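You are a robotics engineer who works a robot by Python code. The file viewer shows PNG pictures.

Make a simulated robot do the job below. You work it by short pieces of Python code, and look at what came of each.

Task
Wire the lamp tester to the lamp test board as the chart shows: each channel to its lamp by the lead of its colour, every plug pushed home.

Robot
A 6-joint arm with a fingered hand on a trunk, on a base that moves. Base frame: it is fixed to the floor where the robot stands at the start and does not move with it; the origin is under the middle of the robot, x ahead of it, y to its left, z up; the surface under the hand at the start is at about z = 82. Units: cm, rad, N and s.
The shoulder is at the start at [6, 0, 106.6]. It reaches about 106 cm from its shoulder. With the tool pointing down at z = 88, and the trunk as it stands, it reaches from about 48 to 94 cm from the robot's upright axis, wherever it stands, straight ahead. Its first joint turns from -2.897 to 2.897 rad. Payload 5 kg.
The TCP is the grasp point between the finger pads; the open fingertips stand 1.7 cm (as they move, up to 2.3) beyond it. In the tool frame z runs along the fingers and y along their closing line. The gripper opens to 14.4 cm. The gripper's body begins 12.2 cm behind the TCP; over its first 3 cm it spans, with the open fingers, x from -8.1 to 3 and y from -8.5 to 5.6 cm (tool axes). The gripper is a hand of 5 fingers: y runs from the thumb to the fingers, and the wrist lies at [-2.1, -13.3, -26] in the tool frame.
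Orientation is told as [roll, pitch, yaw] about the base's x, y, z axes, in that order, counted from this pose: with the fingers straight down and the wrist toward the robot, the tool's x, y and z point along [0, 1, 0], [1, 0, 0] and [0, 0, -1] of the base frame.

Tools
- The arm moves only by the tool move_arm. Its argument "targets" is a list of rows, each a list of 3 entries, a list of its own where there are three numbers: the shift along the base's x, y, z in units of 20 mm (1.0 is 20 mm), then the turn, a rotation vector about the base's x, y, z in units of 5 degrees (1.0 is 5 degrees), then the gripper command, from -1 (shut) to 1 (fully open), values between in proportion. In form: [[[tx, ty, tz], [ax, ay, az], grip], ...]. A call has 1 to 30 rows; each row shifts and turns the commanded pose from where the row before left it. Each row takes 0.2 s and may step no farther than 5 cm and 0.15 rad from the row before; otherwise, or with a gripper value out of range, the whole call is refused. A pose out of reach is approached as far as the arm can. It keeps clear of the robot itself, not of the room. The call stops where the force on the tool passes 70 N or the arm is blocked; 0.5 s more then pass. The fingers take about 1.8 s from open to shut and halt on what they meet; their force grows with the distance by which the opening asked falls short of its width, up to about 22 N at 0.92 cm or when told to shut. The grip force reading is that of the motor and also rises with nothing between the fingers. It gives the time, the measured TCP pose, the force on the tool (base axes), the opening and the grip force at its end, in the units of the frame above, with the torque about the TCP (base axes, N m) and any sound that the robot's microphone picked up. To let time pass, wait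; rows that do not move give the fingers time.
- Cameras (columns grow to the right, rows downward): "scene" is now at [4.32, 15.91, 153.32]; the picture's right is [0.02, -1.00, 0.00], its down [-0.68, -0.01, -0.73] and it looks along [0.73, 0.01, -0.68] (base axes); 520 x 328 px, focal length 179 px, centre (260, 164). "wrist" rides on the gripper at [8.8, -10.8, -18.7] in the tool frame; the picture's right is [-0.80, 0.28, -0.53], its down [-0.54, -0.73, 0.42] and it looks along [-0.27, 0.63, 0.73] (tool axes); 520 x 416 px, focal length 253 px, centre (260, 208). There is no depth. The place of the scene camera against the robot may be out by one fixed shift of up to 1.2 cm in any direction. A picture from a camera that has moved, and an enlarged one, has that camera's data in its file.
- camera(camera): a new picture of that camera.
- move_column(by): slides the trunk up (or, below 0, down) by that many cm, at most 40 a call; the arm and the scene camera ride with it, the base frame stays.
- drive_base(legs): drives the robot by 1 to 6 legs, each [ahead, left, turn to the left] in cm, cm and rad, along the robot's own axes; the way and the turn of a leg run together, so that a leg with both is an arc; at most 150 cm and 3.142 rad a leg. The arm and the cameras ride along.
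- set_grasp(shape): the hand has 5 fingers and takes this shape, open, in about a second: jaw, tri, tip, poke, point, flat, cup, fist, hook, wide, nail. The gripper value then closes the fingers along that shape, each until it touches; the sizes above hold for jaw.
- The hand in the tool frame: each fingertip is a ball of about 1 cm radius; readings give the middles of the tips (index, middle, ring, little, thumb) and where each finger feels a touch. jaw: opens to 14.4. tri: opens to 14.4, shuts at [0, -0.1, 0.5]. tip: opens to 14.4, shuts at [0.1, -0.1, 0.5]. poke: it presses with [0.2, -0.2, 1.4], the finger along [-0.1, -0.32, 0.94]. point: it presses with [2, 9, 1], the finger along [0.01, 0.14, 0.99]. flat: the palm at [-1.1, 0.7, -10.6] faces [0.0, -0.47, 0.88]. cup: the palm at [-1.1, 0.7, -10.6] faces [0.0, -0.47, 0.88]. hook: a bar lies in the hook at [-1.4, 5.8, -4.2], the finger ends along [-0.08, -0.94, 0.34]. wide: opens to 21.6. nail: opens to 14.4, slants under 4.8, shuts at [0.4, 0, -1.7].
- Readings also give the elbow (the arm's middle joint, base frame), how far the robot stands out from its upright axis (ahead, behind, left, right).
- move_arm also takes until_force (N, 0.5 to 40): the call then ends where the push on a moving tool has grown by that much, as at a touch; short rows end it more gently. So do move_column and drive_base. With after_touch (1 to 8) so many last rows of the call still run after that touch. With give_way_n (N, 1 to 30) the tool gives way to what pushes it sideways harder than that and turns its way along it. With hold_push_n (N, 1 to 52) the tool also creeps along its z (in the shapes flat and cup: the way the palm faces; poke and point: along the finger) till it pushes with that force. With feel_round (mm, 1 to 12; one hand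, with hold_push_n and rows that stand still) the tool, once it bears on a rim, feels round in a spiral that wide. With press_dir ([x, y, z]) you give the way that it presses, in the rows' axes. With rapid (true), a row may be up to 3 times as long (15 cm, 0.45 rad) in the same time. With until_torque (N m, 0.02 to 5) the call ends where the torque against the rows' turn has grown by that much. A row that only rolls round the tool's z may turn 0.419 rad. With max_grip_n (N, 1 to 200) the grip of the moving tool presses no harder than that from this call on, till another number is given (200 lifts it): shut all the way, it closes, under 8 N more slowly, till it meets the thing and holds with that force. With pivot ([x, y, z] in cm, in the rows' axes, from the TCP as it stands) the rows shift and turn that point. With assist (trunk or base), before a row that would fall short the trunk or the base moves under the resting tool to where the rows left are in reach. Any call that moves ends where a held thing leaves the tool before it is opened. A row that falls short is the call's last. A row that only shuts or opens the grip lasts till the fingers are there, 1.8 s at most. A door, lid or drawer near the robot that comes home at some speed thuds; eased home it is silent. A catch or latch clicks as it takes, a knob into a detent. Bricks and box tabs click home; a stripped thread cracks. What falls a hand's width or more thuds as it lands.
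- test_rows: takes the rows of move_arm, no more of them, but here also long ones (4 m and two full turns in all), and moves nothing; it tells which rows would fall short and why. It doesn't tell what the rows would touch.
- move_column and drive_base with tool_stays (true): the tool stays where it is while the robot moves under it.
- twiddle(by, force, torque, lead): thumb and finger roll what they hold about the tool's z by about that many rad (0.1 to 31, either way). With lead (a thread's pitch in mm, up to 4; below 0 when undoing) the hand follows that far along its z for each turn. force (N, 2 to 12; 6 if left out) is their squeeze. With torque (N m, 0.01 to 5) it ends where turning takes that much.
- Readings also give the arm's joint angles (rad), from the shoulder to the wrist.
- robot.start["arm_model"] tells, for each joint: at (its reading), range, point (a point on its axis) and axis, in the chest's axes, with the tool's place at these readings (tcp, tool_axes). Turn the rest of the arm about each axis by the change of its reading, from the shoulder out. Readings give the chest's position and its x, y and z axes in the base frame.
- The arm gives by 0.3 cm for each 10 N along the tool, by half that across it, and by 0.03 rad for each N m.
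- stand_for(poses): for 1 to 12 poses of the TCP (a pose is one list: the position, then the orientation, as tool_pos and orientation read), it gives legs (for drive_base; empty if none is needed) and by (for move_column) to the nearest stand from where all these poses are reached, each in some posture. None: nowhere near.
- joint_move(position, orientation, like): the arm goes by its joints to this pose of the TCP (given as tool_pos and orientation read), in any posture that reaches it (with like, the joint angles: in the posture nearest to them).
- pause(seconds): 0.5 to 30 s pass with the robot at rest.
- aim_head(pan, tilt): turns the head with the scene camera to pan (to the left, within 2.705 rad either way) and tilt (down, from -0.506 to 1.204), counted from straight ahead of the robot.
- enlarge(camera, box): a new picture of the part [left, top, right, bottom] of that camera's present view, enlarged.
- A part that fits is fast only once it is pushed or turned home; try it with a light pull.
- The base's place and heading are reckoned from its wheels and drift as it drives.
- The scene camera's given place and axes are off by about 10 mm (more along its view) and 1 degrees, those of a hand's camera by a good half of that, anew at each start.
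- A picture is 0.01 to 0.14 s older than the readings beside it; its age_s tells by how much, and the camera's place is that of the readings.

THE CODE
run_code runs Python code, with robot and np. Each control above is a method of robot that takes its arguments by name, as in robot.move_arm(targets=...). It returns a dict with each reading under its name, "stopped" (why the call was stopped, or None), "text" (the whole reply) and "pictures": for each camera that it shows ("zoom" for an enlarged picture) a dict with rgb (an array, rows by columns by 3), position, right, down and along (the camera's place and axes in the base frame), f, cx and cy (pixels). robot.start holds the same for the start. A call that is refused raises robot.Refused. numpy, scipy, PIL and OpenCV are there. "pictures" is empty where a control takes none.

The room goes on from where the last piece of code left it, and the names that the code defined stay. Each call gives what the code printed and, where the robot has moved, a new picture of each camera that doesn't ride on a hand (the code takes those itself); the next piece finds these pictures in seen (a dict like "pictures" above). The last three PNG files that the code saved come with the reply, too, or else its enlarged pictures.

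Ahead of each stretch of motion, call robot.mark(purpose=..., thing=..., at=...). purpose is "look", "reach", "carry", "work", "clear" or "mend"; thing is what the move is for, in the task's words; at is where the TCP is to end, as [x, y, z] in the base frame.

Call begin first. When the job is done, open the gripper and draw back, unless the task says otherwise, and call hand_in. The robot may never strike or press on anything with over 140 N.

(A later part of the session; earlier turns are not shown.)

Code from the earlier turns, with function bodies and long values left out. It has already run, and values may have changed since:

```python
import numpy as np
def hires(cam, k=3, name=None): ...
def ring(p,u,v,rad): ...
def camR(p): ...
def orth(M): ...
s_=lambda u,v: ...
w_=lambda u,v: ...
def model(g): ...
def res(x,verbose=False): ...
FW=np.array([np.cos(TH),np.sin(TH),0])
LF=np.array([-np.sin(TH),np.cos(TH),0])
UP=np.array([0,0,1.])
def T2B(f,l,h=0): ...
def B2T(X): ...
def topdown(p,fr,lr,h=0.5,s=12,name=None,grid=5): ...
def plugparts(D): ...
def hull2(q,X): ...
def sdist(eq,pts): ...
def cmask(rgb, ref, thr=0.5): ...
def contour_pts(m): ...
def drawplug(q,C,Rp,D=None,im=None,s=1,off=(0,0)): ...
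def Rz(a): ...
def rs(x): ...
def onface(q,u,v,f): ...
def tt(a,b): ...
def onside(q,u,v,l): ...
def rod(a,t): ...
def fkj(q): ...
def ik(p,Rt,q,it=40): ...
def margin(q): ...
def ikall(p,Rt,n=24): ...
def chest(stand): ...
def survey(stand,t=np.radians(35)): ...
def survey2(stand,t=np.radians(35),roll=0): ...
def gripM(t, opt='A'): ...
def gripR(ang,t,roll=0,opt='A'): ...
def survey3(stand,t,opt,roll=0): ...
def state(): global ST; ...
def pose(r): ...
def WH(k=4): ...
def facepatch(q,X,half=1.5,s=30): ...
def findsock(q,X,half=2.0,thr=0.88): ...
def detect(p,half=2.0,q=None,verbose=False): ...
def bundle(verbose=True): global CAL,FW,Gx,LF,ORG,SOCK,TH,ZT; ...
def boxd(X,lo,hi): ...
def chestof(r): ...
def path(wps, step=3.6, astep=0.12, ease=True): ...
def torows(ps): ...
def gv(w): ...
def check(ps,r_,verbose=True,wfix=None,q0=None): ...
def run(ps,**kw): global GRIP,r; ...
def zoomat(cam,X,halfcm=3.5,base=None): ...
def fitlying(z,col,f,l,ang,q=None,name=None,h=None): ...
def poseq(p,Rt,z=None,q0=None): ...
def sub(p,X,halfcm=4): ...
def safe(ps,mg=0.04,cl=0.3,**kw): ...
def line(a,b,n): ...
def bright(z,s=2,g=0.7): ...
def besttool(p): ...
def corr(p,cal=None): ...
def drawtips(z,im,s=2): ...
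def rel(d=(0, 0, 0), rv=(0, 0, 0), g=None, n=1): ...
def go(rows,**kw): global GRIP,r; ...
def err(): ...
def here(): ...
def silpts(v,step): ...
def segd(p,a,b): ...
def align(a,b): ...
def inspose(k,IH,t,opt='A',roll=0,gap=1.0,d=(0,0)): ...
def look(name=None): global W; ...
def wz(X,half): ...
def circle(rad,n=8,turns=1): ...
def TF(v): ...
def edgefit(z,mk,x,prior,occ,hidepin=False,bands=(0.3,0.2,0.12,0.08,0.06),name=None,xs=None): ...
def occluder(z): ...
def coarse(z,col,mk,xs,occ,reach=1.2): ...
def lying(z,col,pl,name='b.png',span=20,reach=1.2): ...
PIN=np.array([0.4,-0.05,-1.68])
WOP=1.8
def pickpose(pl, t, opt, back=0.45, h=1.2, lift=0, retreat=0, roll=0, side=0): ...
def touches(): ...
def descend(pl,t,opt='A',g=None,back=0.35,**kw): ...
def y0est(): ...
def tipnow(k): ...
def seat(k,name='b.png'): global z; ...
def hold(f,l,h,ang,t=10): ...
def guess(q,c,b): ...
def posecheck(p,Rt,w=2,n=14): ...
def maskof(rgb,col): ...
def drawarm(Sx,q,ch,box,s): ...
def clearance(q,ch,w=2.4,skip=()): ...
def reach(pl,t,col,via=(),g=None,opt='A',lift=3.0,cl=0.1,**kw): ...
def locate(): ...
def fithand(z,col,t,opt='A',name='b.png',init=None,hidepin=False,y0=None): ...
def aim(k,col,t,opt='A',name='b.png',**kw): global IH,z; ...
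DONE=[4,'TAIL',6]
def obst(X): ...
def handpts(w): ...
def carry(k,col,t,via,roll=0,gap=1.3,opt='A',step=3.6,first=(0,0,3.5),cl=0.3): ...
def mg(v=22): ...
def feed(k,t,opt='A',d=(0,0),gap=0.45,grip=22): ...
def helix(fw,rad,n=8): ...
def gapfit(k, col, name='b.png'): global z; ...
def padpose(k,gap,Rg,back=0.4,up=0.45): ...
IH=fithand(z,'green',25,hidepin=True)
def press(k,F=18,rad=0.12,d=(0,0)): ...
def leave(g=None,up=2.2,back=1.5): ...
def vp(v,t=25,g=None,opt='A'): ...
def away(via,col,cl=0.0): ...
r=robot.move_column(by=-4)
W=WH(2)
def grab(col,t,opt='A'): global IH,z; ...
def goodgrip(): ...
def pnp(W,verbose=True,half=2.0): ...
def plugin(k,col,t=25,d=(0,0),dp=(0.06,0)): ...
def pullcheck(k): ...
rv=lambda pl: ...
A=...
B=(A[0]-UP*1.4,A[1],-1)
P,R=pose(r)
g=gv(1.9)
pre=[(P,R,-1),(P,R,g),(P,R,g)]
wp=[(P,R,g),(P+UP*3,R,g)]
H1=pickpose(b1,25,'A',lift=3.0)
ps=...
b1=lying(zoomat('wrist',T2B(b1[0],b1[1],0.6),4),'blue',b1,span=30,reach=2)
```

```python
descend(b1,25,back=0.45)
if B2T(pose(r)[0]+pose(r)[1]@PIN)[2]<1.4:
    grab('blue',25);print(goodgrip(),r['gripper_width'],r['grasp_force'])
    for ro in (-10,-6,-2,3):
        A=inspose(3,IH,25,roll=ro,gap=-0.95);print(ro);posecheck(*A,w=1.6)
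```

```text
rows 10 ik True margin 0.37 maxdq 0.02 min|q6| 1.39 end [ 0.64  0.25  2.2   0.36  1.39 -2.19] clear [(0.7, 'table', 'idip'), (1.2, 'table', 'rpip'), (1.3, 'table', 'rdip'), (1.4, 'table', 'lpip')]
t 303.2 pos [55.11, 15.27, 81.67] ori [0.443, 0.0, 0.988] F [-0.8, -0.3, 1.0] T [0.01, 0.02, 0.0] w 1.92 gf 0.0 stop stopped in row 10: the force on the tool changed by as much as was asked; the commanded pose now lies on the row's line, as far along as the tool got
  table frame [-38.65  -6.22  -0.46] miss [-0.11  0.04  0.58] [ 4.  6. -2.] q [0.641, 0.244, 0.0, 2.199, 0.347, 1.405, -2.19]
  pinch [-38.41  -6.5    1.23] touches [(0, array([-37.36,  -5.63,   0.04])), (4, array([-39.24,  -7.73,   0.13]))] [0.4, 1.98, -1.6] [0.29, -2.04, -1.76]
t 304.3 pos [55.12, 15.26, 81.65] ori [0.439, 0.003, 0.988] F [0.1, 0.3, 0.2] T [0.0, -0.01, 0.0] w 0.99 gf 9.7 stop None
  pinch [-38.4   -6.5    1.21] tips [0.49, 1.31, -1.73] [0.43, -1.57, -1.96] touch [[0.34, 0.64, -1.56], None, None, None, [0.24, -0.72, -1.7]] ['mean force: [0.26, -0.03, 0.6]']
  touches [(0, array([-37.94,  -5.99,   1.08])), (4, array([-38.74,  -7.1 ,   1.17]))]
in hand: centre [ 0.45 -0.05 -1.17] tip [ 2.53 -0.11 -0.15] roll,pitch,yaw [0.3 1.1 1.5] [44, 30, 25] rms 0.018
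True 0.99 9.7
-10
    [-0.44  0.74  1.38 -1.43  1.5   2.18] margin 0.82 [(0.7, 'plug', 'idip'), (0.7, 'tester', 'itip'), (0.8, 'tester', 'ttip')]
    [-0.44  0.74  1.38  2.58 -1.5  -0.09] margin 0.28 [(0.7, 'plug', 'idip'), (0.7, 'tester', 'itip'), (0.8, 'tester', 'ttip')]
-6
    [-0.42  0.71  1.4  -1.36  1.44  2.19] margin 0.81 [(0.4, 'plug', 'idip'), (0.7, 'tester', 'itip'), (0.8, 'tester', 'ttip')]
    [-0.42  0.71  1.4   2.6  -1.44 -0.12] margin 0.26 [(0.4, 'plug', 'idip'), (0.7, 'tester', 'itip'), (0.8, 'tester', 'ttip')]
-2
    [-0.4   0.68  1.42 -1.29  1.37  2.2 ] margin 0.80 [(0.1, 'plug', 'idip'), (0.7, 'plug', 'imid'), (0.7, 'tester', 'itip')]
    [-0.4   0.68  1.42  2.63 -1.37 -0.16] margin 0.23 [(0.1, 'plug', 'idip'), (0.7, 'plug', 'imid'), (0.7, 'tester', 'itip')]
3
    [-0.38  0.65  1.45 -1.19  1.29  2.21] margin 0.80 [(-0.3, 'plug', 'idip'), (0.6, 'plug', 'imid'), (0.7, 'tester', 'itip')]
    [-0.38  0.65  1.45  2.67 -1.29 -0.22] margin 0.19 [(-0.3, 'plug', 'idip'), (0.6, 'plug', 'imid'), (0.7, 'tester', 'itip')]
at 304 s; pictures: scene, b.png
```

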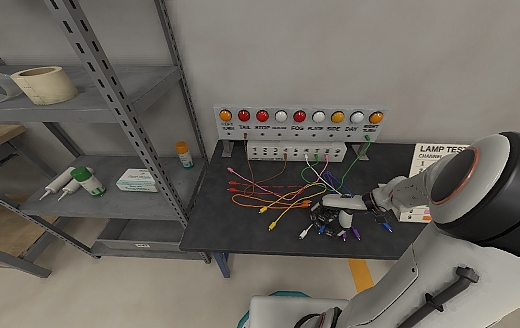

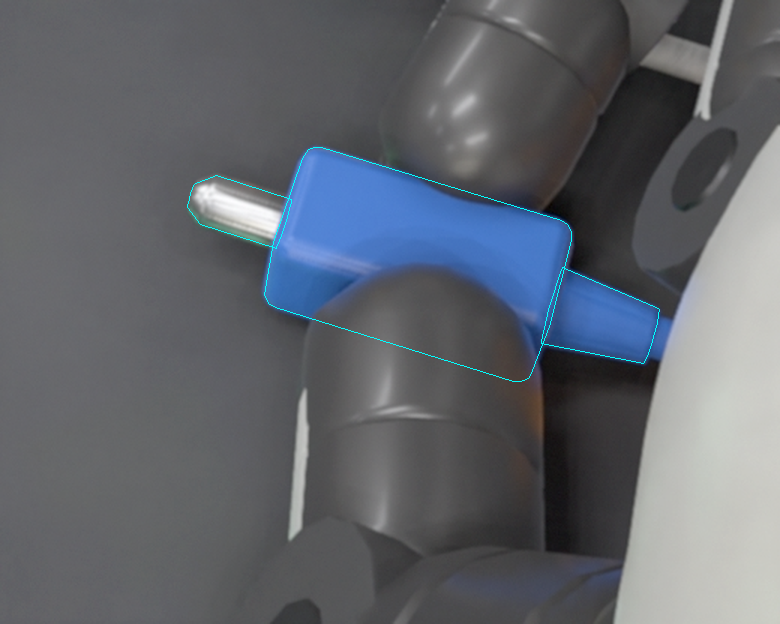

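```python
via=[(-34,-5,9,122,17,8),(-27,-2,12,85,5,20),(-20,3,13,42,6,16),(-12,9,10,8,19,2)]
carry(3,'blue',25,via,roll=-5,gap=1.3,first=(0,0,3.5),cl=0.2)
```

```text
rows 26 ik True margin 0.37 maxdq 0.24 min|q6| 1.00 end [-0.43  0.65  1.5  -1.34  1.41  2.24] clear [(1.0, 'plug', 'idip'), (1.2, 'table', 'idip'), (1.6, 'plug', 'imid'), (1.7, 'table', 'rpip')]
  at home: closed [(0.6, 'plug', 'idip'), (0.7, 'tester', 'itip')] open [(0.3, 'plug', 'idip'), (0.7, 'tester', 'itip')] margin 0.81
t 310.7 pos [87.18, 36.72, 85.13] ori [0.461, -0.09, -1.445] F [-0.8, -0.6, -0.6] T [0.01, -0.01, 0.02] w 0.69 gf 10.1 stop None
  table frame [-3.77 10.28  3.  ] miss [-0.27  0.   -0.04] [-3. -4.  5.] q [-0.433, 0.637, 0.0, 1.522, -1.346, 1.395, 2.253]
  touch [[0.47, 0.56, -1.59], None, None, None, [0.34, -0.69, -1.66]]
pnp ['STOP', 'REVERSE', 'FOG', 'PLATE', 'SIDE'] shift [ 0.21 -0.    0.03] rot [ 0.7  0.4 -1.6] rms 0.65
in hand: centre [ 0.48 -0.08 -1.06] tip [ 2.58 -0.19 -0.08] roll,pitch,yaw [0.1 0.2 2.7] [46, 31, 35] rms 0.013
pin tip from socket (f,l,h) [-1.19  0.07 -0.09] axis yaw 1.4 pitch 0.9
at 311 s; pictures: scene, a.png, b.png
```

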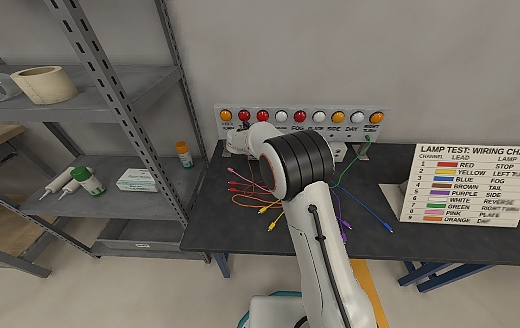

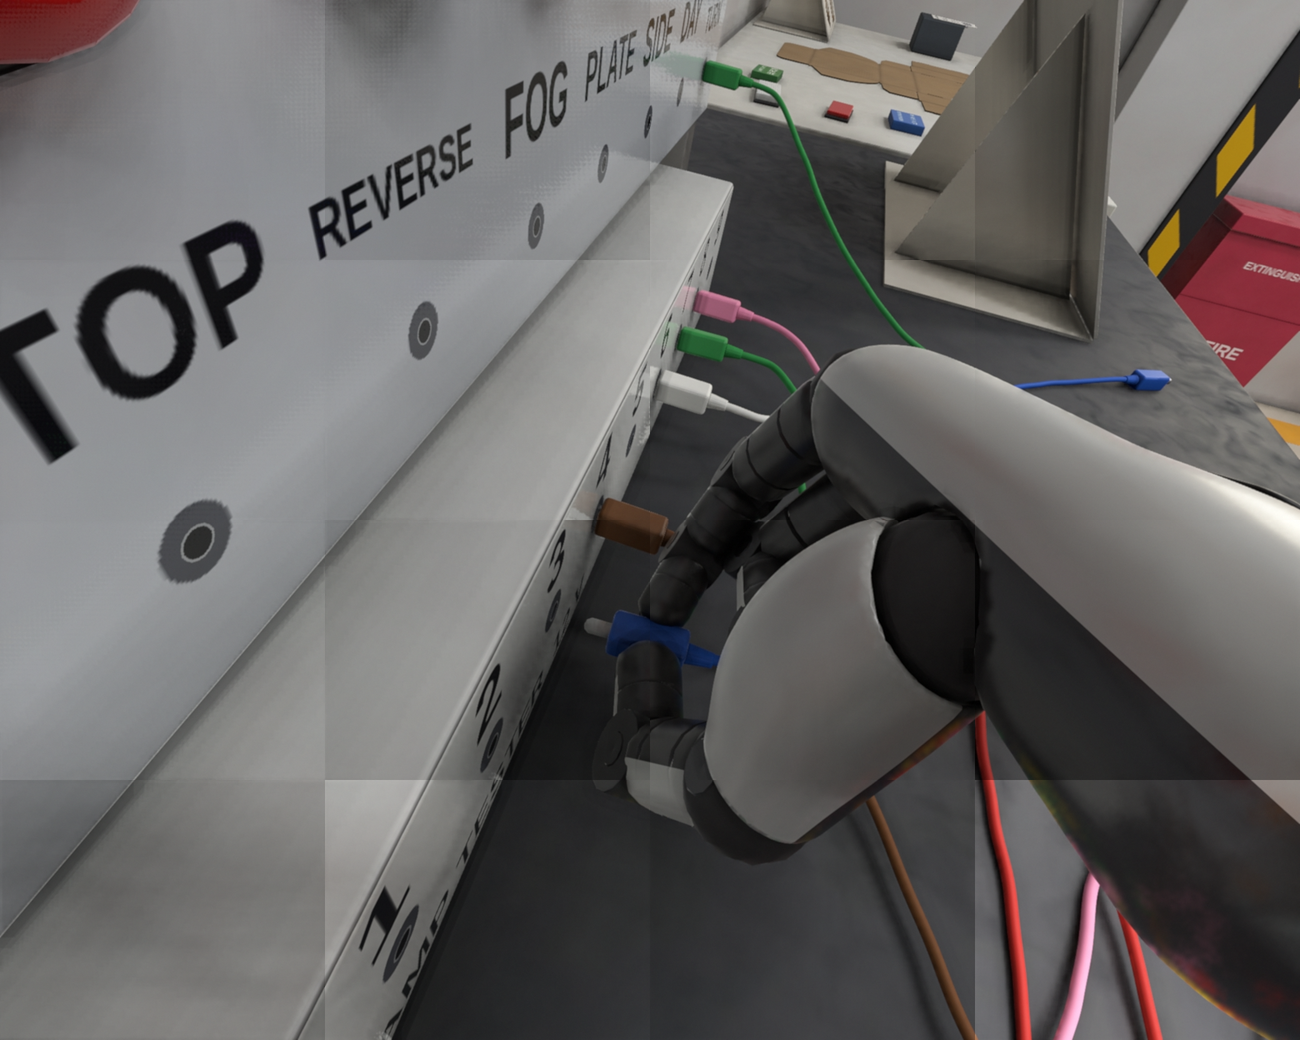

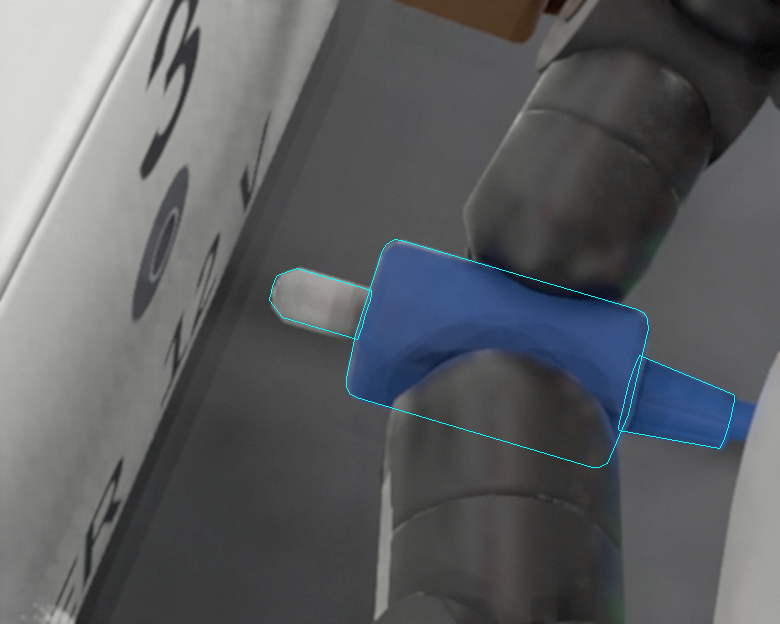

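```python
plugin(3,'blue')
S=hires('scene',6);topdown(S,(-50,8),(-45,45),s=14,name='s.png')
```

```text
t 313.6 pos [88.79, 36.84, 85.17] ori [0.444, -0.092, -1.472] F [0.1, 0.2, 0.6] T [0.01, -0.06, 0.05] w 0.7 gf 15.9 stop stopped in row 10: the force on the tool changed by as much as was asked; the commanded pose now lies on the row's line, as far along as the tool got
  pinch [-2.51 10.39  4.72] tips [0.48, 1.4, -1.61] [0.41, -1.47, -1.79] touch [[0.19, 0.61, -1.25], None, None, None, [0.15, -0.66, -1.3]] []
  tip at [ 0.23 -0.08 -0.04] F [0.13 0.18 0.6 ]
t 316.4 pos [90.0, 37.07, 85.12] ori [0.441, -0.093, -1.475] F [-13.2, -1.3, 0.8] T [0.03, -0.16, -0.03] w 0.73 gf 21.3 stop None
  pinch [-1.27 10.44  4.67] tips [0.46, 1.46, -1.65] [0.25, -1.49, -1.84] touch [[-0.03, 0.61, -1.13], None, None, None, [-0.02, -0.61, -1.18]] ['mean force: [-13.59, -2.0, -0.24]']
  tip at [ 1.46 -0.04 -0.1 ] F [-13.25   0.65   0.8 ] no snap
pnp ['STOP', 'REVERSE', 'FOG'] shift [0.18 0.06 0.07] rot [ 0.2  0.2 -0.3] rms 0.28
  gap 0.40 roll,pitch,yaw [-2.  -0.1  0.3] [48, 8, 0] rms 0.011
at 316 s; pictures: scene, b.png, s.png
```

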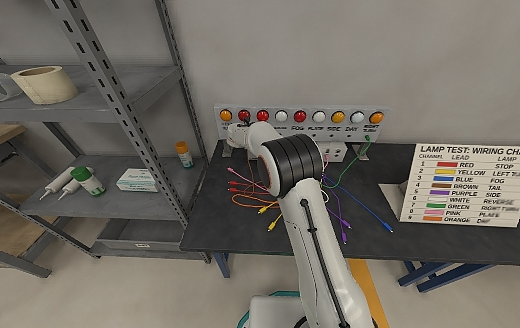

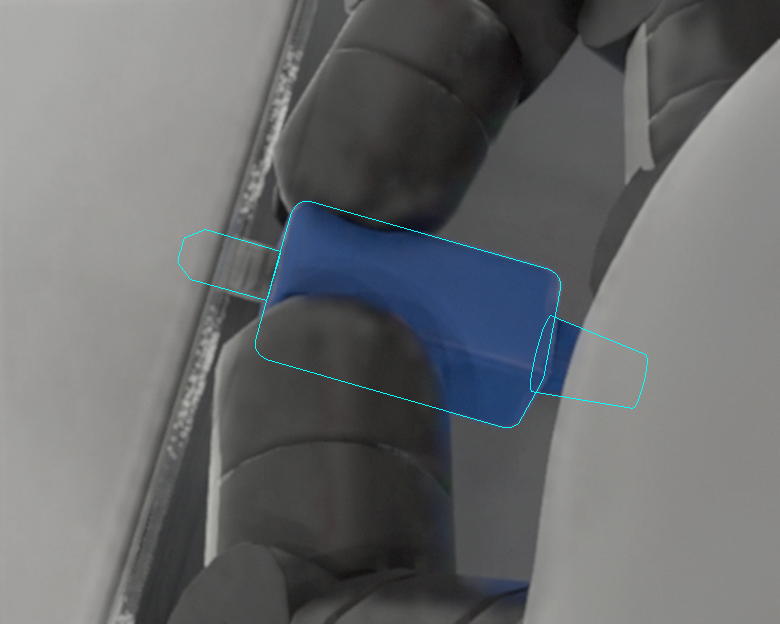

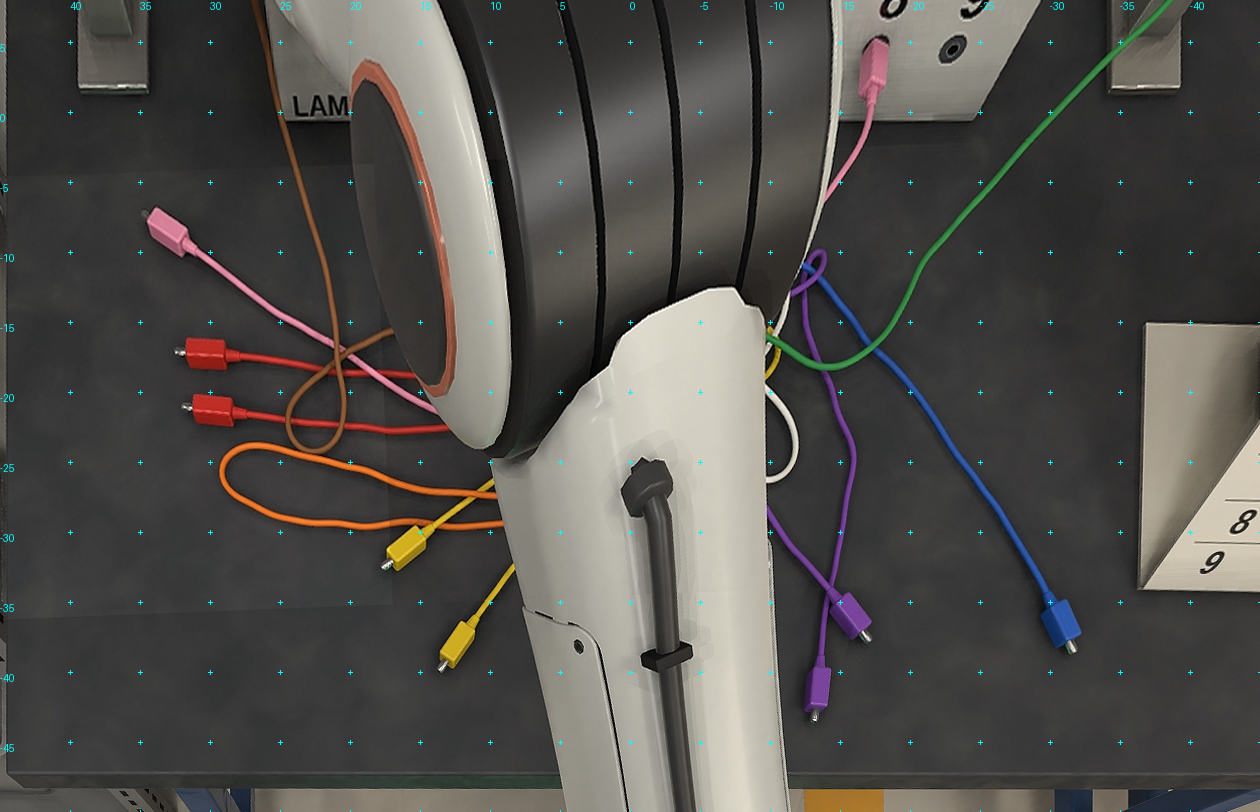

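```python
def regrip(k,gap,roll,t=25,up=0.35,back=0.45,w=1.7,yaw=0):
    P,R=W['true'] if 'true' in W else besttool(W);g=gv(w)
    Rg=gripR(np.radians(yaw),np.radians(t),np.radians(roll));Pg=padpose(k,gap,Rg,back=back,up=up)
    o,Rc=chestof(r);q=np.array(r['joint angles'],float)
    for nm,PP,ww in (('open',Pg,w),('shut',Pg,0.7),('home',Pg+FW*gap,0.7)):
        qq=ik(Rc.T@(PP-o),Rc.T@Rg,q)[0];print('  ',nm,[c for c in clearance(qq,(o,Rc),ww) if c[2] not in ('itip','ttip')][:3])
    return torows([(P,R,-1),(P-FW*0.25,R,g),(P-FW*0.3,R,g)]+line((P-FW*0.3,R,g),(Pg,Rg,g),3)[1:])
rows=regrip(3,0.40,-8,up=0.3)
```

```text
open [(0.4, 'plug', 'idip'), (0.8, 'plug', 'imid'), (1.6, 'tester', 'imid')]
   shut [(0.6, 'plug', 'idip'), (1.2, 'plug', 'imid'), (1.6, 'tester', 'imid')]
   home [(0.6, 'plug', 'idip'), (1.2, 'plug', 'imid'), (1.2, 'tester', 'imid')]
at 316 s; pictures: none, as the robot has not moved
```

```python
def regrip(k,gap,roll,t=25,up=0.35,back=0.45,w=1.7,yaw=0,unload=0.22):
    P,R=W['true'] if 'true' in W else besttool(W);g=gv(w)
    Rg=gripR(np.radians(yaw),np.radians(t),np.radians(roll));Pg=padpose(k,gap,Rg,back=back,up=up)
    o,Rc=chestof(r);q=np.array(r['joint angles'],float)
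    for nm,PP,ww in (('open',Pg,w),('shut',Pg,0.7),('home',Pg+FW*gap,0.7)):
        qq=ik(Rc.T@(PP-o),Rc.T@Rg,q)[0];print('  ',nm,[c for c in clearance(qq,(o,Rc),ww) if c[2] not in ('itip','ttip')][:3])
    P1=P-FW*unload
    # the measured pose lags the commanded one by the give of the arm
    return torows([(P+FW*unload,R,-1),(P,R,-1),(P,R,g),(P,R,g)]+line((P,R,g),(Pg,Rg,g),3)[1:])
rows=regrip(3,0.40,-8,up=0.3)
robot.mark(purpose='mend',thing='blue plug in channel 3, gripped deeper',at=padpose(3,0.4,gripR(0,np.radians(25),np.radians(-8)),up=0.3).tolist())
go(rows);x,(C,Rp)=gapfit(3,'blue');P,R=besttool(W);print('centre in tool',R.T@(C-P))
```

```text
open [(0.4, 'plug', 'idip'), (0.8, 'plug', 'imid'), (1.6, 'tester', 'imid')]
   shut [(0.6, 'plug', 'idip'), (1.2, 'plug', 'imid'), (1.6, 'tester', 'imid')]
   home [(0.6, 'plug', 'idip'), (1.2, 'plug', 'imid'), (1.2, 'tester', 'imid')]
t 318.7 pos [89.06, 36.83, 85.16] ori [0.436, -0.139, -1.417] F [0.0, 2.6, 1.0] T [-0.17, 0.0, 0.03] w 1.66 gf 0.0 stop None
  pinch [-2.24 10.4   4.7 ] tips [0.47, 1.9, -1.51] [0.16, -1.93, -1.77] touch [[-0.04, 4.55, -1.41], None, None, None, None] []
pnp ['STOP', 'REVERSE', 'FOG', 'SIDE'] shift [ 0.13 -0.06  0.  ] rot [-1.   0.1 -0.7] rms 0.45
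  gap 0.39 roll,pitch,yaw [8.7 0.5 0.6] [73, 31, 0] rms 0.013
centre in tool [ 0.44 -0.08 -1.21]
at 319 s; pictures: scene, b.png
```

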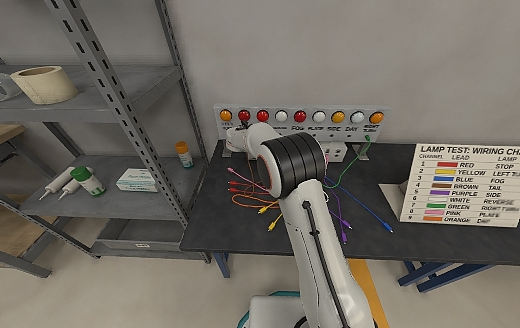

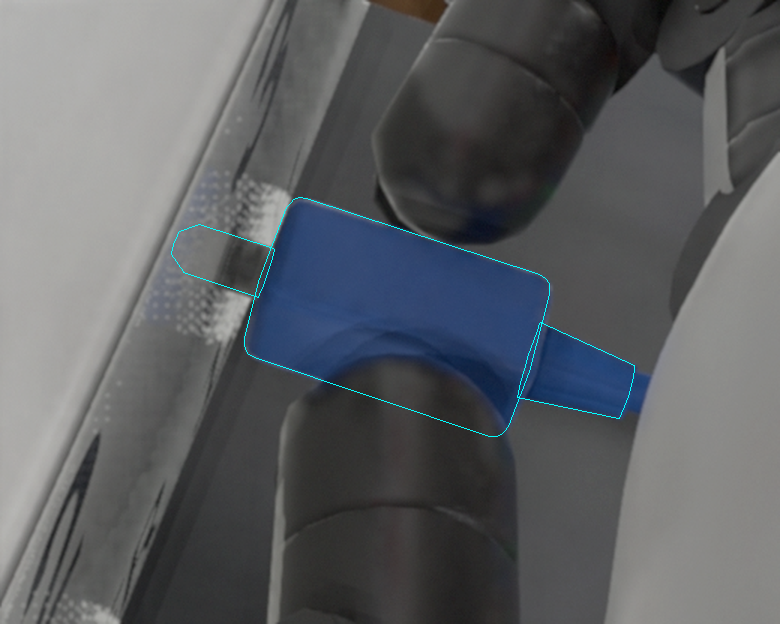

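```python
go(rel((0,0.05,-0.2),rv=tuple(FW*np.radians(-3)),g=gv(1.35),n=2) if False else torows([here(),(pose(r)[0]+LF*0.03-UP*0.2,rod(FW,np.radians(-3))@pose(r)[1],gv(1.35))])+[[[0,0,0],[0,0,0],-1]]*3,max_grip_n=mg(22))
print(touches(),r['grasp_force'])
robot.mark(purpose='work',thing='blue plug home in channel 3',at=(pose(r)[0]+FW*0.5).tolist())
s=press(3,18)
if s: pullcheck(3);DONE.append(3)
x,_=gapfit(3,'blue')
```

```text
t 319.9 pos [88.76, 36.79, 84.76] ori [0.436, -0.184, -1.42] F [1.4, -0.3, 1.0] T [0.02, 0.02, 0.01] w 0.97 gf 22.4 stop None
  pinch [-2.55 10.48  4.29] tips [0.53, 1.37, -1.71] [0.34, -1.36, -1.91] touch [[0.48, 0.62, -1.88], None, None, None, [0.37, -0.63, -1.74]] ['mean force: [1.39, -0.48, 0.1]']
[(0, array([-2.56,  9.86,  4.62])), (4, array([-2.6 , 11.05,  4.22]))] 22.4
t 322.7 pos [89.55, 36.9, 84.81] ori [0.443, -0.184, -1.425] F [-16.4, -2.9, 0.6] T [0.04, -0.28, -0.01] w 1.04 gf 21.8 stop None
  pinch [-1.76 10.47  4.33] tips [0.53, 1.37, -1.71] [0.11, -1.43, -2.02] touch [[0.41, 0.7, -1.81], None, None, None, [0.18, -0.6, -1.85]] ['mean force: [-16.63, -3.34, 1.29]', 'heard: snap']
  tip at [ 0.98  0.08 -0.44] F [-16.65  -0.46   0.6 ] SNAP
t 324.0 pos [89.07, 37.02, 84.84] ori [0.435, -0.183, -1.417] F [4.1, 1.2, 0.8] T [-0.05, 0.1, 0.04] w 0.93 gf 21.7 stop None
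  pinch [-2.21 10.66  4.37] tips [0.53, 1.37, -1.71] [0.45, -1.35, -1.88] touch [[0.53, 0.71, -1.8], None, None, None, [0.44, -0.59, -1.79]] ['mean force: [-0.92, 0.26, 0.19]']
  pull [4.23 0.58 0.8 ] moved [-0.46  0.19  0.03]
pnp ['STOP', 'REVERSE', 'FOG'] shift [ 0.21 -0.06  0.05] rot [-0.1  0.3  0.3] rms 0.20
  gap 0.06 roll,pitch,yaw [ 4.3  0.2 -0.4] [45, 28, 0] rms 0.010
at 324 s; pictures: scene, b.png
```

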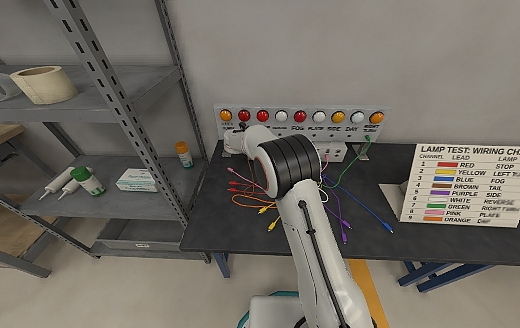

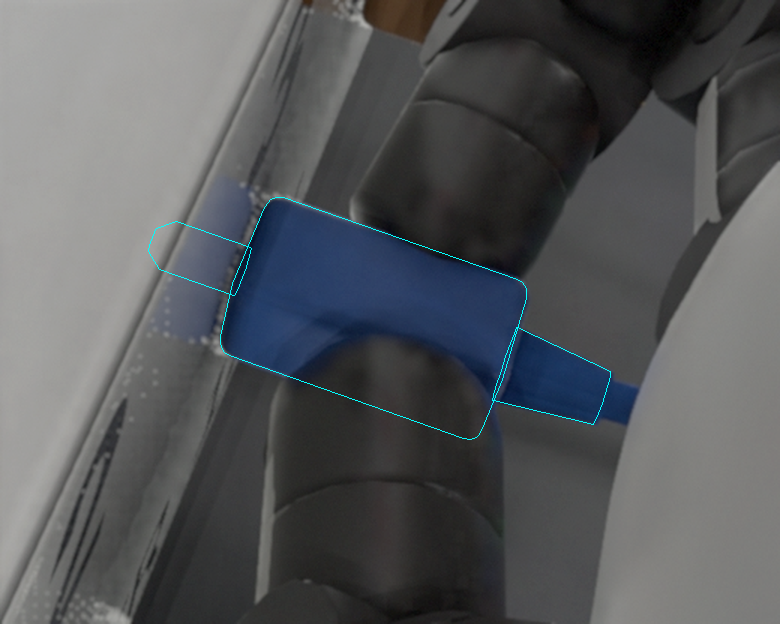

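```python
def reach2(pl,t,col,via,w=1.65,lift=3.0,cl=0.0,dry=False,up=2.2,back=1.5,what=None,**kw):
    pre,wp=leave(g=gv(w),up=up,back=back);g=gv(2.0);H1=pickpose(pl,t,'A',lift=lift,**kw)
    ps=pre+path(wp+[vp(v,t=t,g=g) for v in via]+[(*H1,g)],astep=0.135)[1:]
    if dry: return check(ps,r,wfix=1.8)
    safe(ps,cl=cl,wfix=1.8)
    robot.mark(purpose='reach',thing=what or 'plug of the %s lead'%col,at=pickpose(pl,t,'A',**kw)[0].tolist())
    run(ps);look('a.png')
y1=(-37.8,12.3,146)
for via in [[(-12,11,11,15,16,4),(-20,11,12,55,5,18),(-28,11,11,100,8,18),(-34.5,12,8,132,19,7)],
            [(-12,11,11,15,16,4),(-19,11,12,55,5,15),(-26,11,11,100,8,12),(-34,12,8,134,19,5)]]:
    reach2(y1,25,'yellow',via,dry=True)
```

```text
rows 25 ik True margin 0.25 maxdq 0.25 min|q6| 0.94 end [ 0.16  0.08  2.31  0.57  1.24 -1.93] clear [(0.1, 'plug', 'itip'), (0.5, 'plug', 'idip'), (0.6, 'plug', 'mdip'), (0.6, 'plug', 'ttip')]
rows 25 ik True margin 0.25 maxdq 0.29 min|q6| 0.81 end [ 0.16  0.08  2.31  0.57  1.24 -1.93] clear [(0.1, 'plug', 'itip'), (0.5, 'plug', 'idip'), (0.6, 'plug', 'mdip'), (0.6, 'plug', 'ttip')]
at 324 s; pictures: none, as the robot has not moved
```

```python
reach2(y1,25,'yellow',[(-12,11,11,15,16,4),(-20,11,12,55,5,18),(-28,11,11,100,8,18),(-34.5,12,8,132,19,7)])
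y1=lying(zoomat('wrist',T2B(y1[0],y1[1],0.6),4),'yellow',y1,span=25,reach=2)
S=hires('scene',6);topdown(S,(-50,8),(-45,45),s=14,name='s.png')
```

```text
rows 25 ik True margin 0.25 maxdq 0.25 min|q6| 0.94 end [ 0.16  0.08  2.31  0.57  1.24 -1.93] clear [(0.1, 'plug', 'itip'), (0.5, 'plug', 'idip'), (0.6, 'plug', 'mdip'), (0.6, 'plug', 'ttip')]
t 331.1 pos [53.18, 33.49, 84.74] ori [0.441, -0.008, 1.127] F [-0.5, 0.3, 0.1] T [-0.01, 0.02, -0.04] w 2.05 gf 0.0 stop None
  table frame [-37.88  12.08   2.61] miss [-0.16 -0.23  0.1 ] [9. 1. 2.] q [0.176, 0.08, 0.0, 2.309, 0.567, 1.257, -1.943]
pnp [1, 'LEFT'] shift [ 0.16 -0.06  0.12] rot [-0.9 -0.8  0.1] rms 0.44
yellow lies at [-38.23  12.27] angle 146.7 [51, 0, 34] rms 0.022
at 331 s; pictures: scene, a.png, b.png, s.png
```

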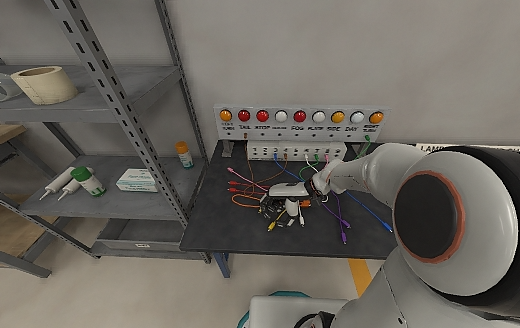

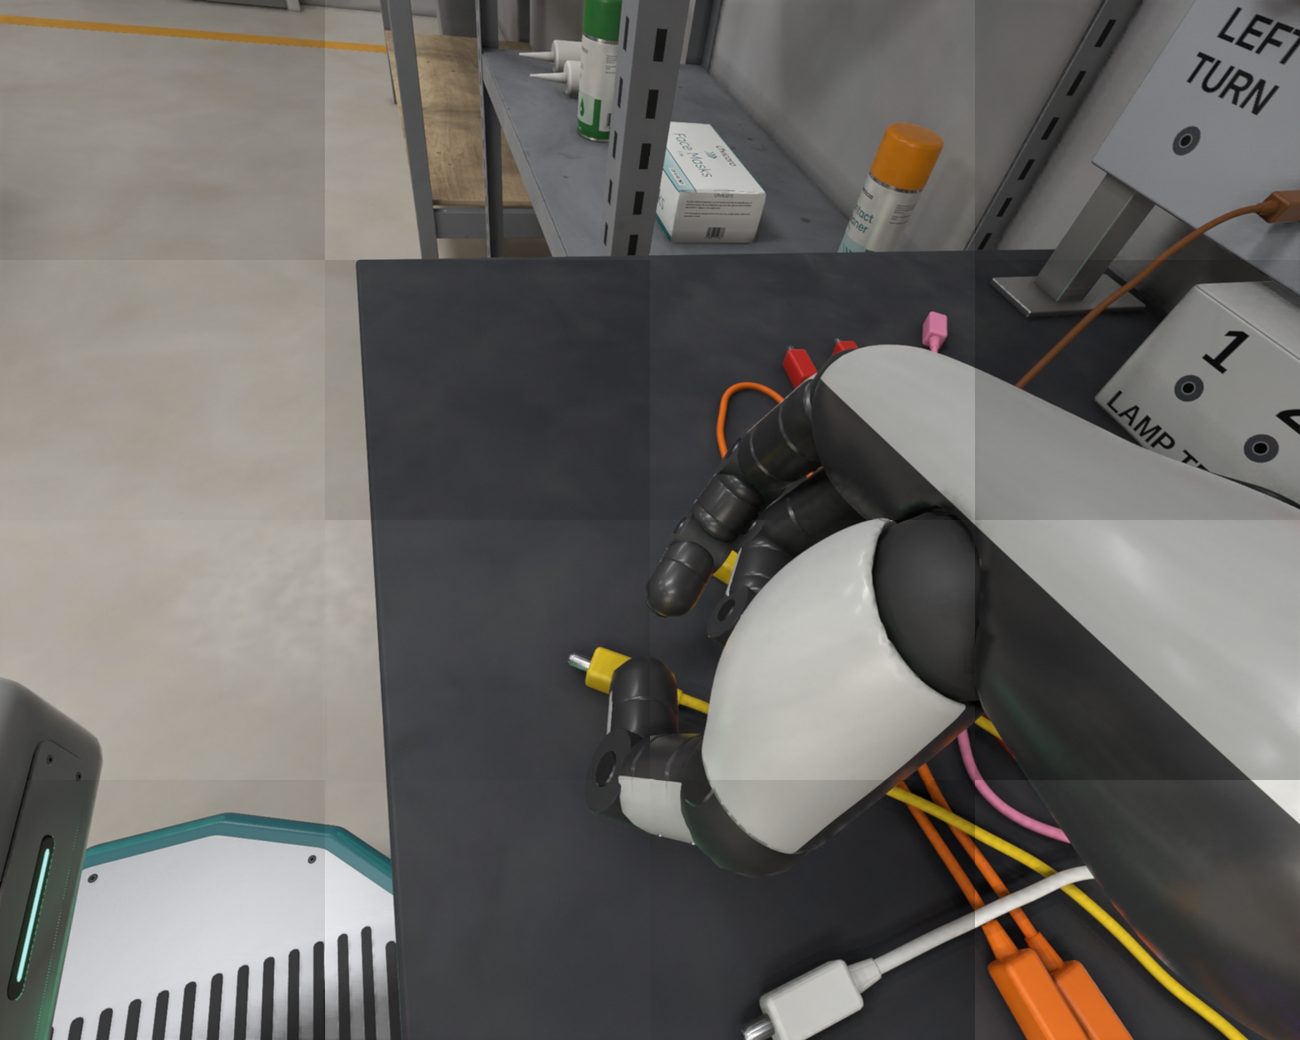

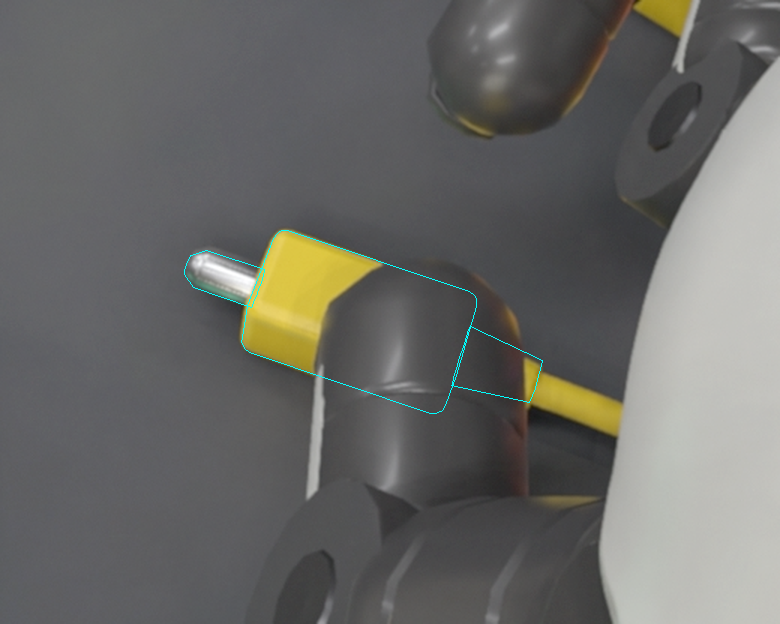

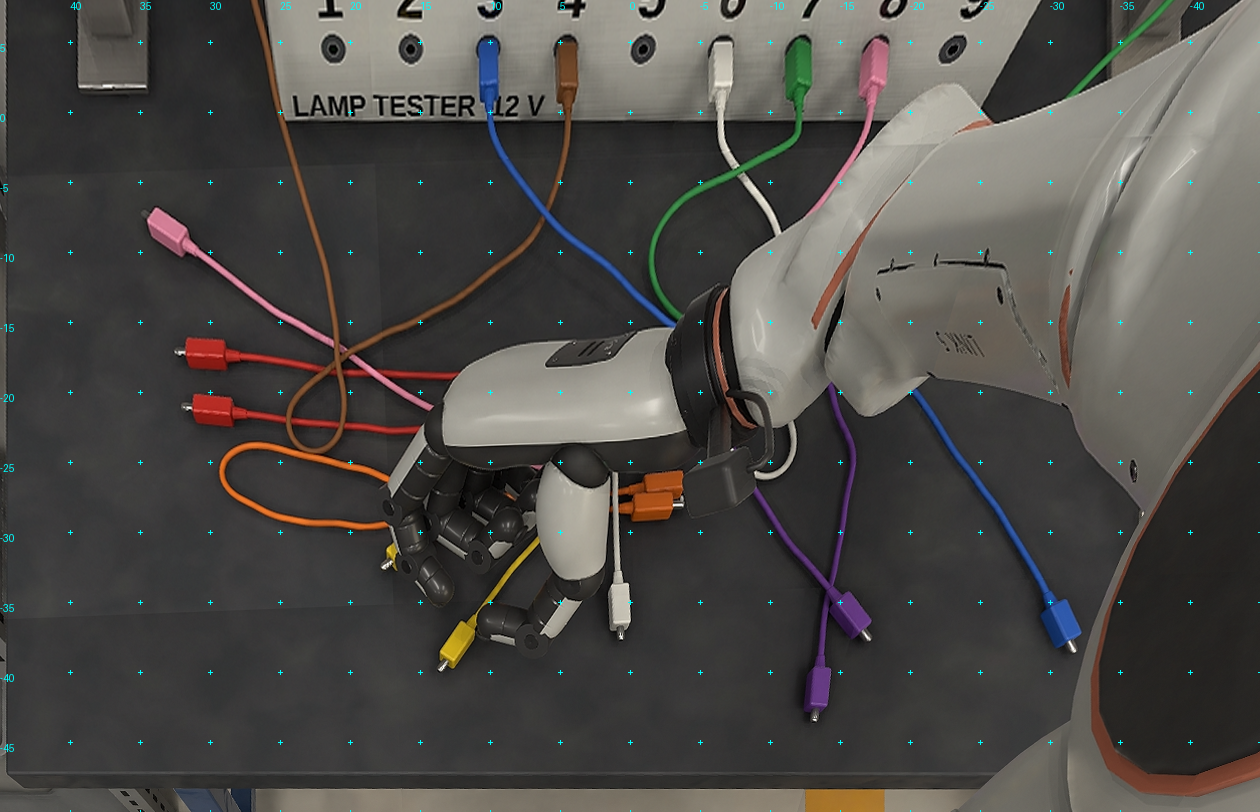

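```python
w2=(-35.4,0.8,181);g=gv(2.0)
H1=pickpose(w2,25,'A',lift=3.0)
ps=path([here(),vp((-36.5,6.5,5.3,163,25)),(*H1,g)],astep=0.135);safe(ps,wfix=2)
robot.mark(purpose='reach',thing='plug of the white lead',at=pickpose(w2,25,'A')[0].tolist())
run(ps);look('a.png')
w2=lying(zoomat('wrist',T2B(w2[0],w2[1],0.6),4),'white',w2,span=25,reach=1.5)
S=hires('scene',6);topdown(S,(-50,8),(-45,45),s=14,name='s.png')
```

```text
rows 6 ik True margin 0.26 maxdq 0.14 min|q6| 1.25 end [ 0.25  0.39  1.88 -0.02  1.77 -2.44] clear [(4.2, 'table', 'idip'), (4.7, 'table', 'rpip'), (4.8, 'table', 'rdip'), (5.0, 'table', 'ldip')]
t 332.8 pos [57.18, 22.78, 84.49] ori [0.44, 0.0, 1.736] F [-0.6, 0.4, -0.2] T [-0.03, 0.0, 0.02] w 2.05 gf 0.0 stop None
  table frame [-35.49   0.9    2.36] miss [-0.2   0.02 -0.15] [-1.  4.  0.] q [0.248, 0.391, 0.0, 1.89, -0.023, 1.766, -2.445]
pnp: no sockets
white lies at [-35.5    0.67] angle 186.1 [35, 18, 34] rms 0.024
at 333 s; pictures: scene, a.png, b.png, s.png
```

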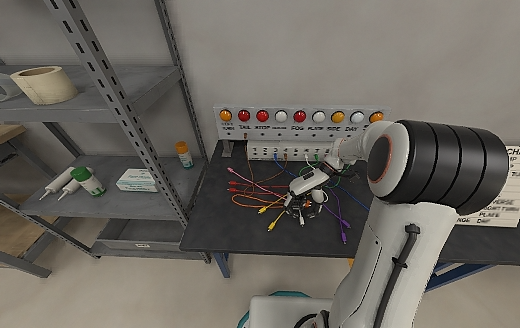

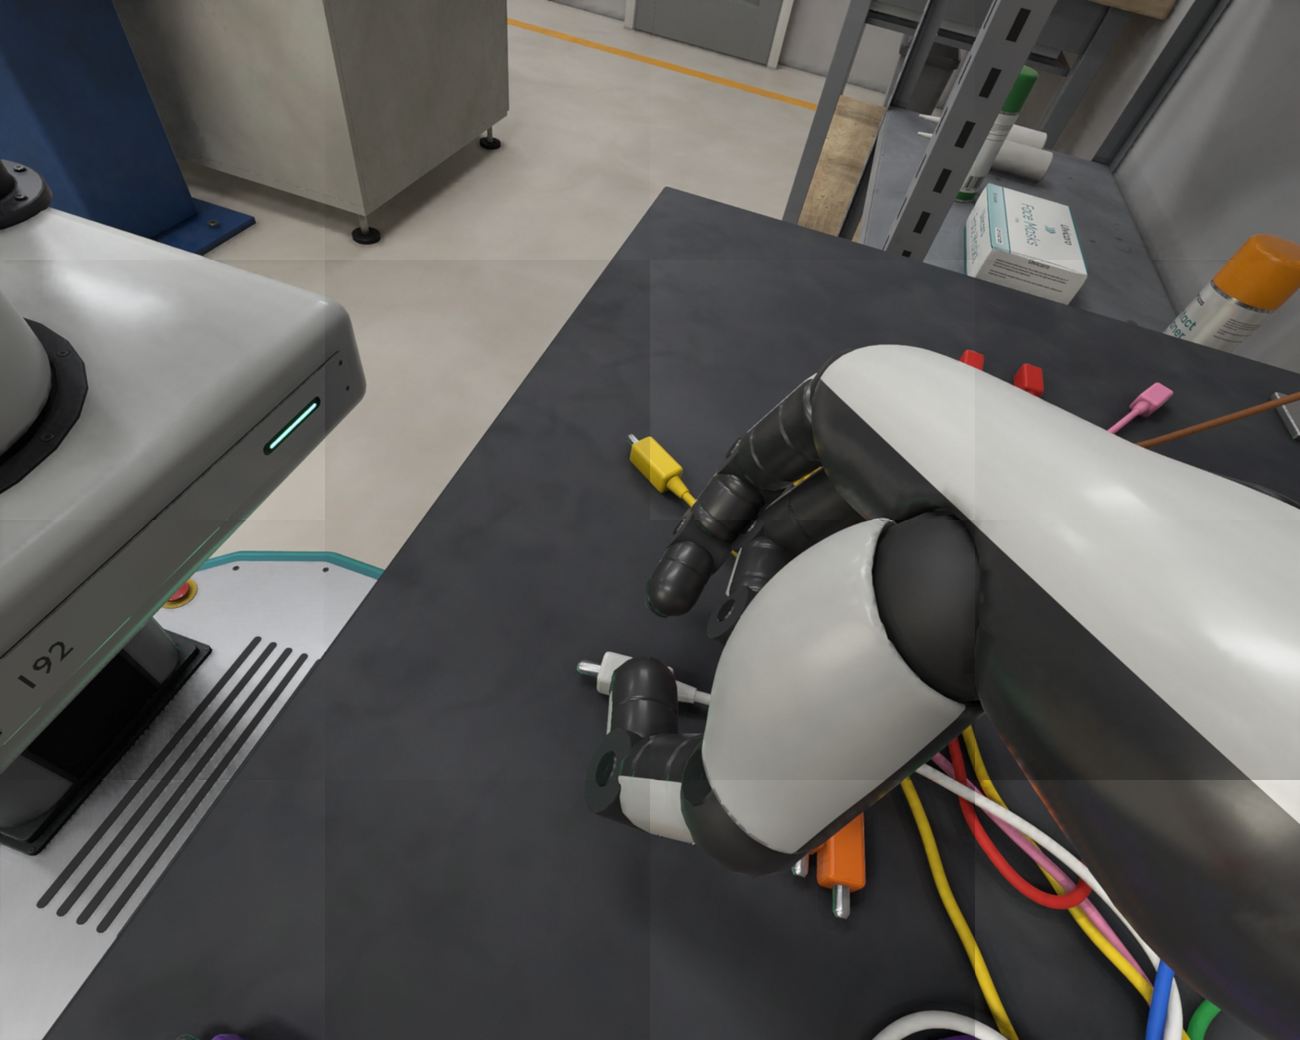

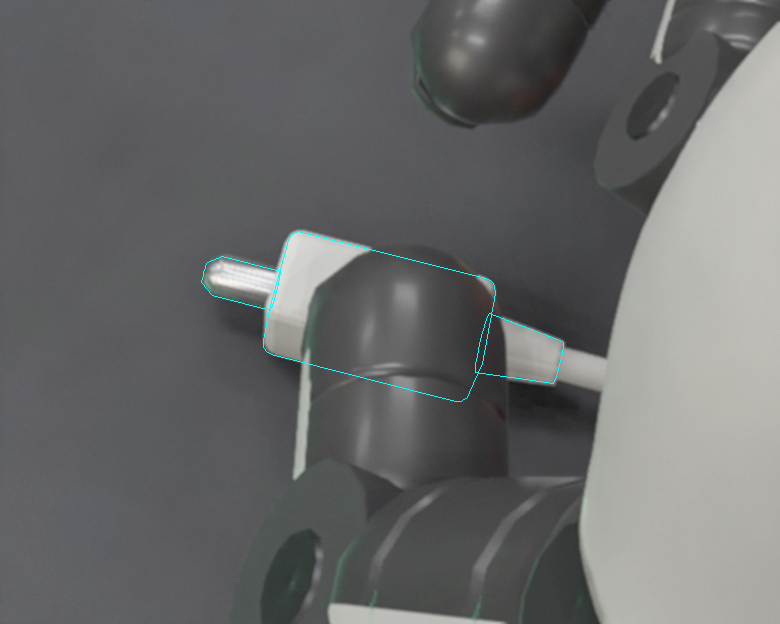

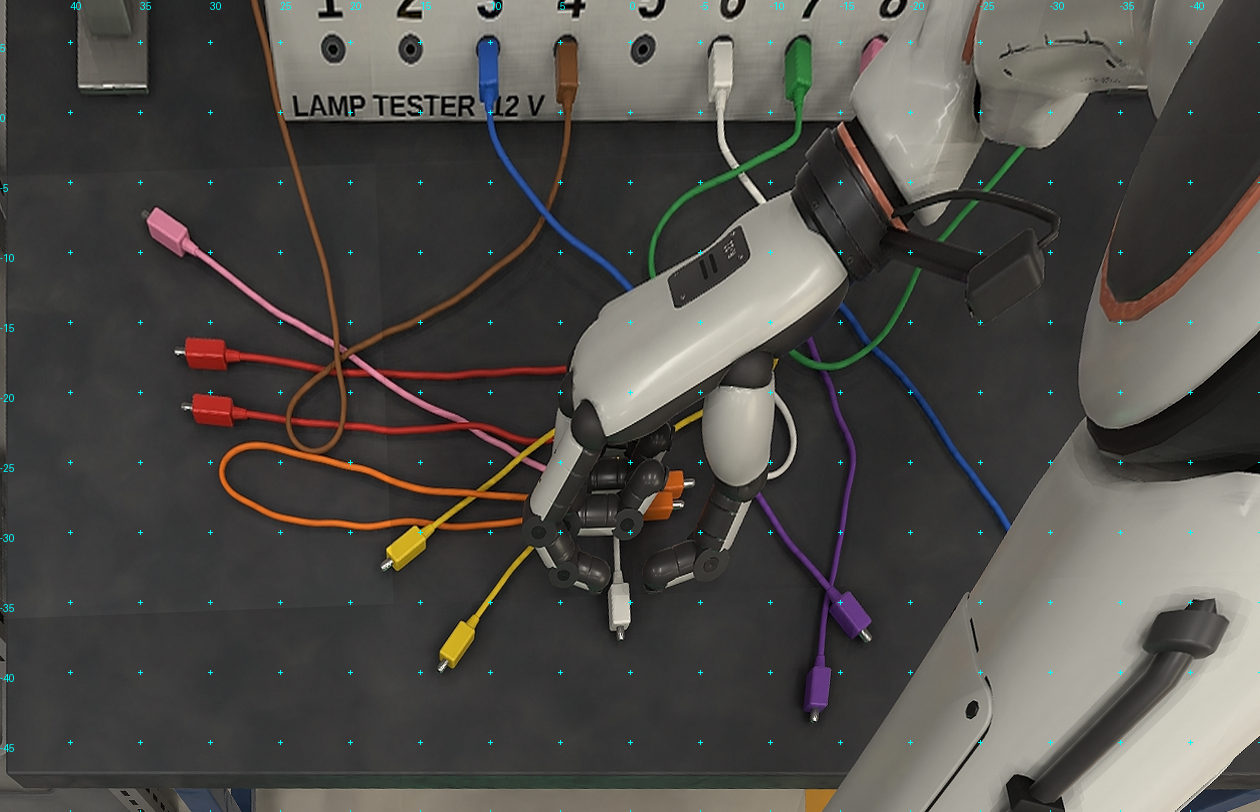

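```python
def descend(pl,t,opt='A',g=None,back=0.35,F=2.5,**kw):
    g=gv(WOP) if g is None else g
    A1=(*pickpose(pl,t,opt,back=back,lift=1.3,**kw),g);A2=(*pickpose(pl,t,opt,back=back,lift=0.45,**kw),g);A3=(*pickpose(pl,t,opt,back=back,lift=-0.65,**kw),g)
    ps=line(here(),A1,2)+line(A1,A2,2)[1:]+line(A2,A3,6)[1:]
    c=check(ps,r,wfix=2);assert c['ok'] and c['margin']>0.03
    run(ps,until_force=F);P,R=pose(r);print('  pinch',B2T(P+R@PIN),'touches',touches(),r['fingertips'][0],r['fingertips'][4])
def deep(): return B2T(pose(r)[0]+pose(r)[1]@PIN)[2]
descend(w2,24,back=0.45,F=5)
if deep()<1.35:
    grab('white',24);print(goodgrip(),r['gripper_width'],r['grasp_force'])
```

```text
rows 10 ik True margin 0.50 maxdq 0.03 min|q6| 1.70 end [ 0.22  0.46  1.88 -0.03  1.7  -2.5 ] clear [(0.6, 'table', 'idip'), (1.2, 'table', 'rpip'), (1.3, 'table', 'rdip'), (1.4, 'table', 'lpip')]
t 335.4 pos [57.32, 22.69, 81.51] ori [0.421, 0.002, 1.822] F [-0.4, 0.5, 0.5] T [0.0, 0.0, -0.01] w 1.89 gf 0.0 stop stopped in row 10: the force on the tool changed by as much as was asked; the commanded pose now lies on the row's line, as far along as the tool got
  table frame [-35.37   0.79  -0.62] miss [-0.01  0.05  0.53] [-2.  2. -4.] q [0.225, 0.449, 0.0, 1.883, -0.031, 1.716, -2.501]
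  pinch [-35.04   0.78   1.08] touches [(4, array([-34.75,  -0.36,  -0.03]))] [0.42, 1.99, -1.65] [0.27, -2.14, -1.77]
t 336.5 pos [57.32, 22.69, 81.49] ori [0.421, 0.002, 1.822] F [0.6, 0.7, -0.6] T [-0.01, -0.02, -0.05] w 0.98 gf 9.3 stop None
  pinch [-35.04   0.78   1.06] tips [0.5, 1.4, -1.71] [0.3, -1.49, -1.86] touch [[0.45, 0.56, -1.48], None, None, None, [0.4, -0.68, -1.73]] ['mean force: [-0.06, 0.15, 0.59]']
  touches [(0, array([-35.23,   1.37,   0.9 ])), (4, array([-34.96,   0.16,   1.11]))]
in hand: centre [ 0.71 -0.01 -1.19] tip [ 2.69 -0.02  0.03] roll,pitch,yaw [ 2.8  7.7 -0.1] [48, 28, 30] rms 0.027
False 0.98 9.3
at 336 s; pictures: scene, b.png
```

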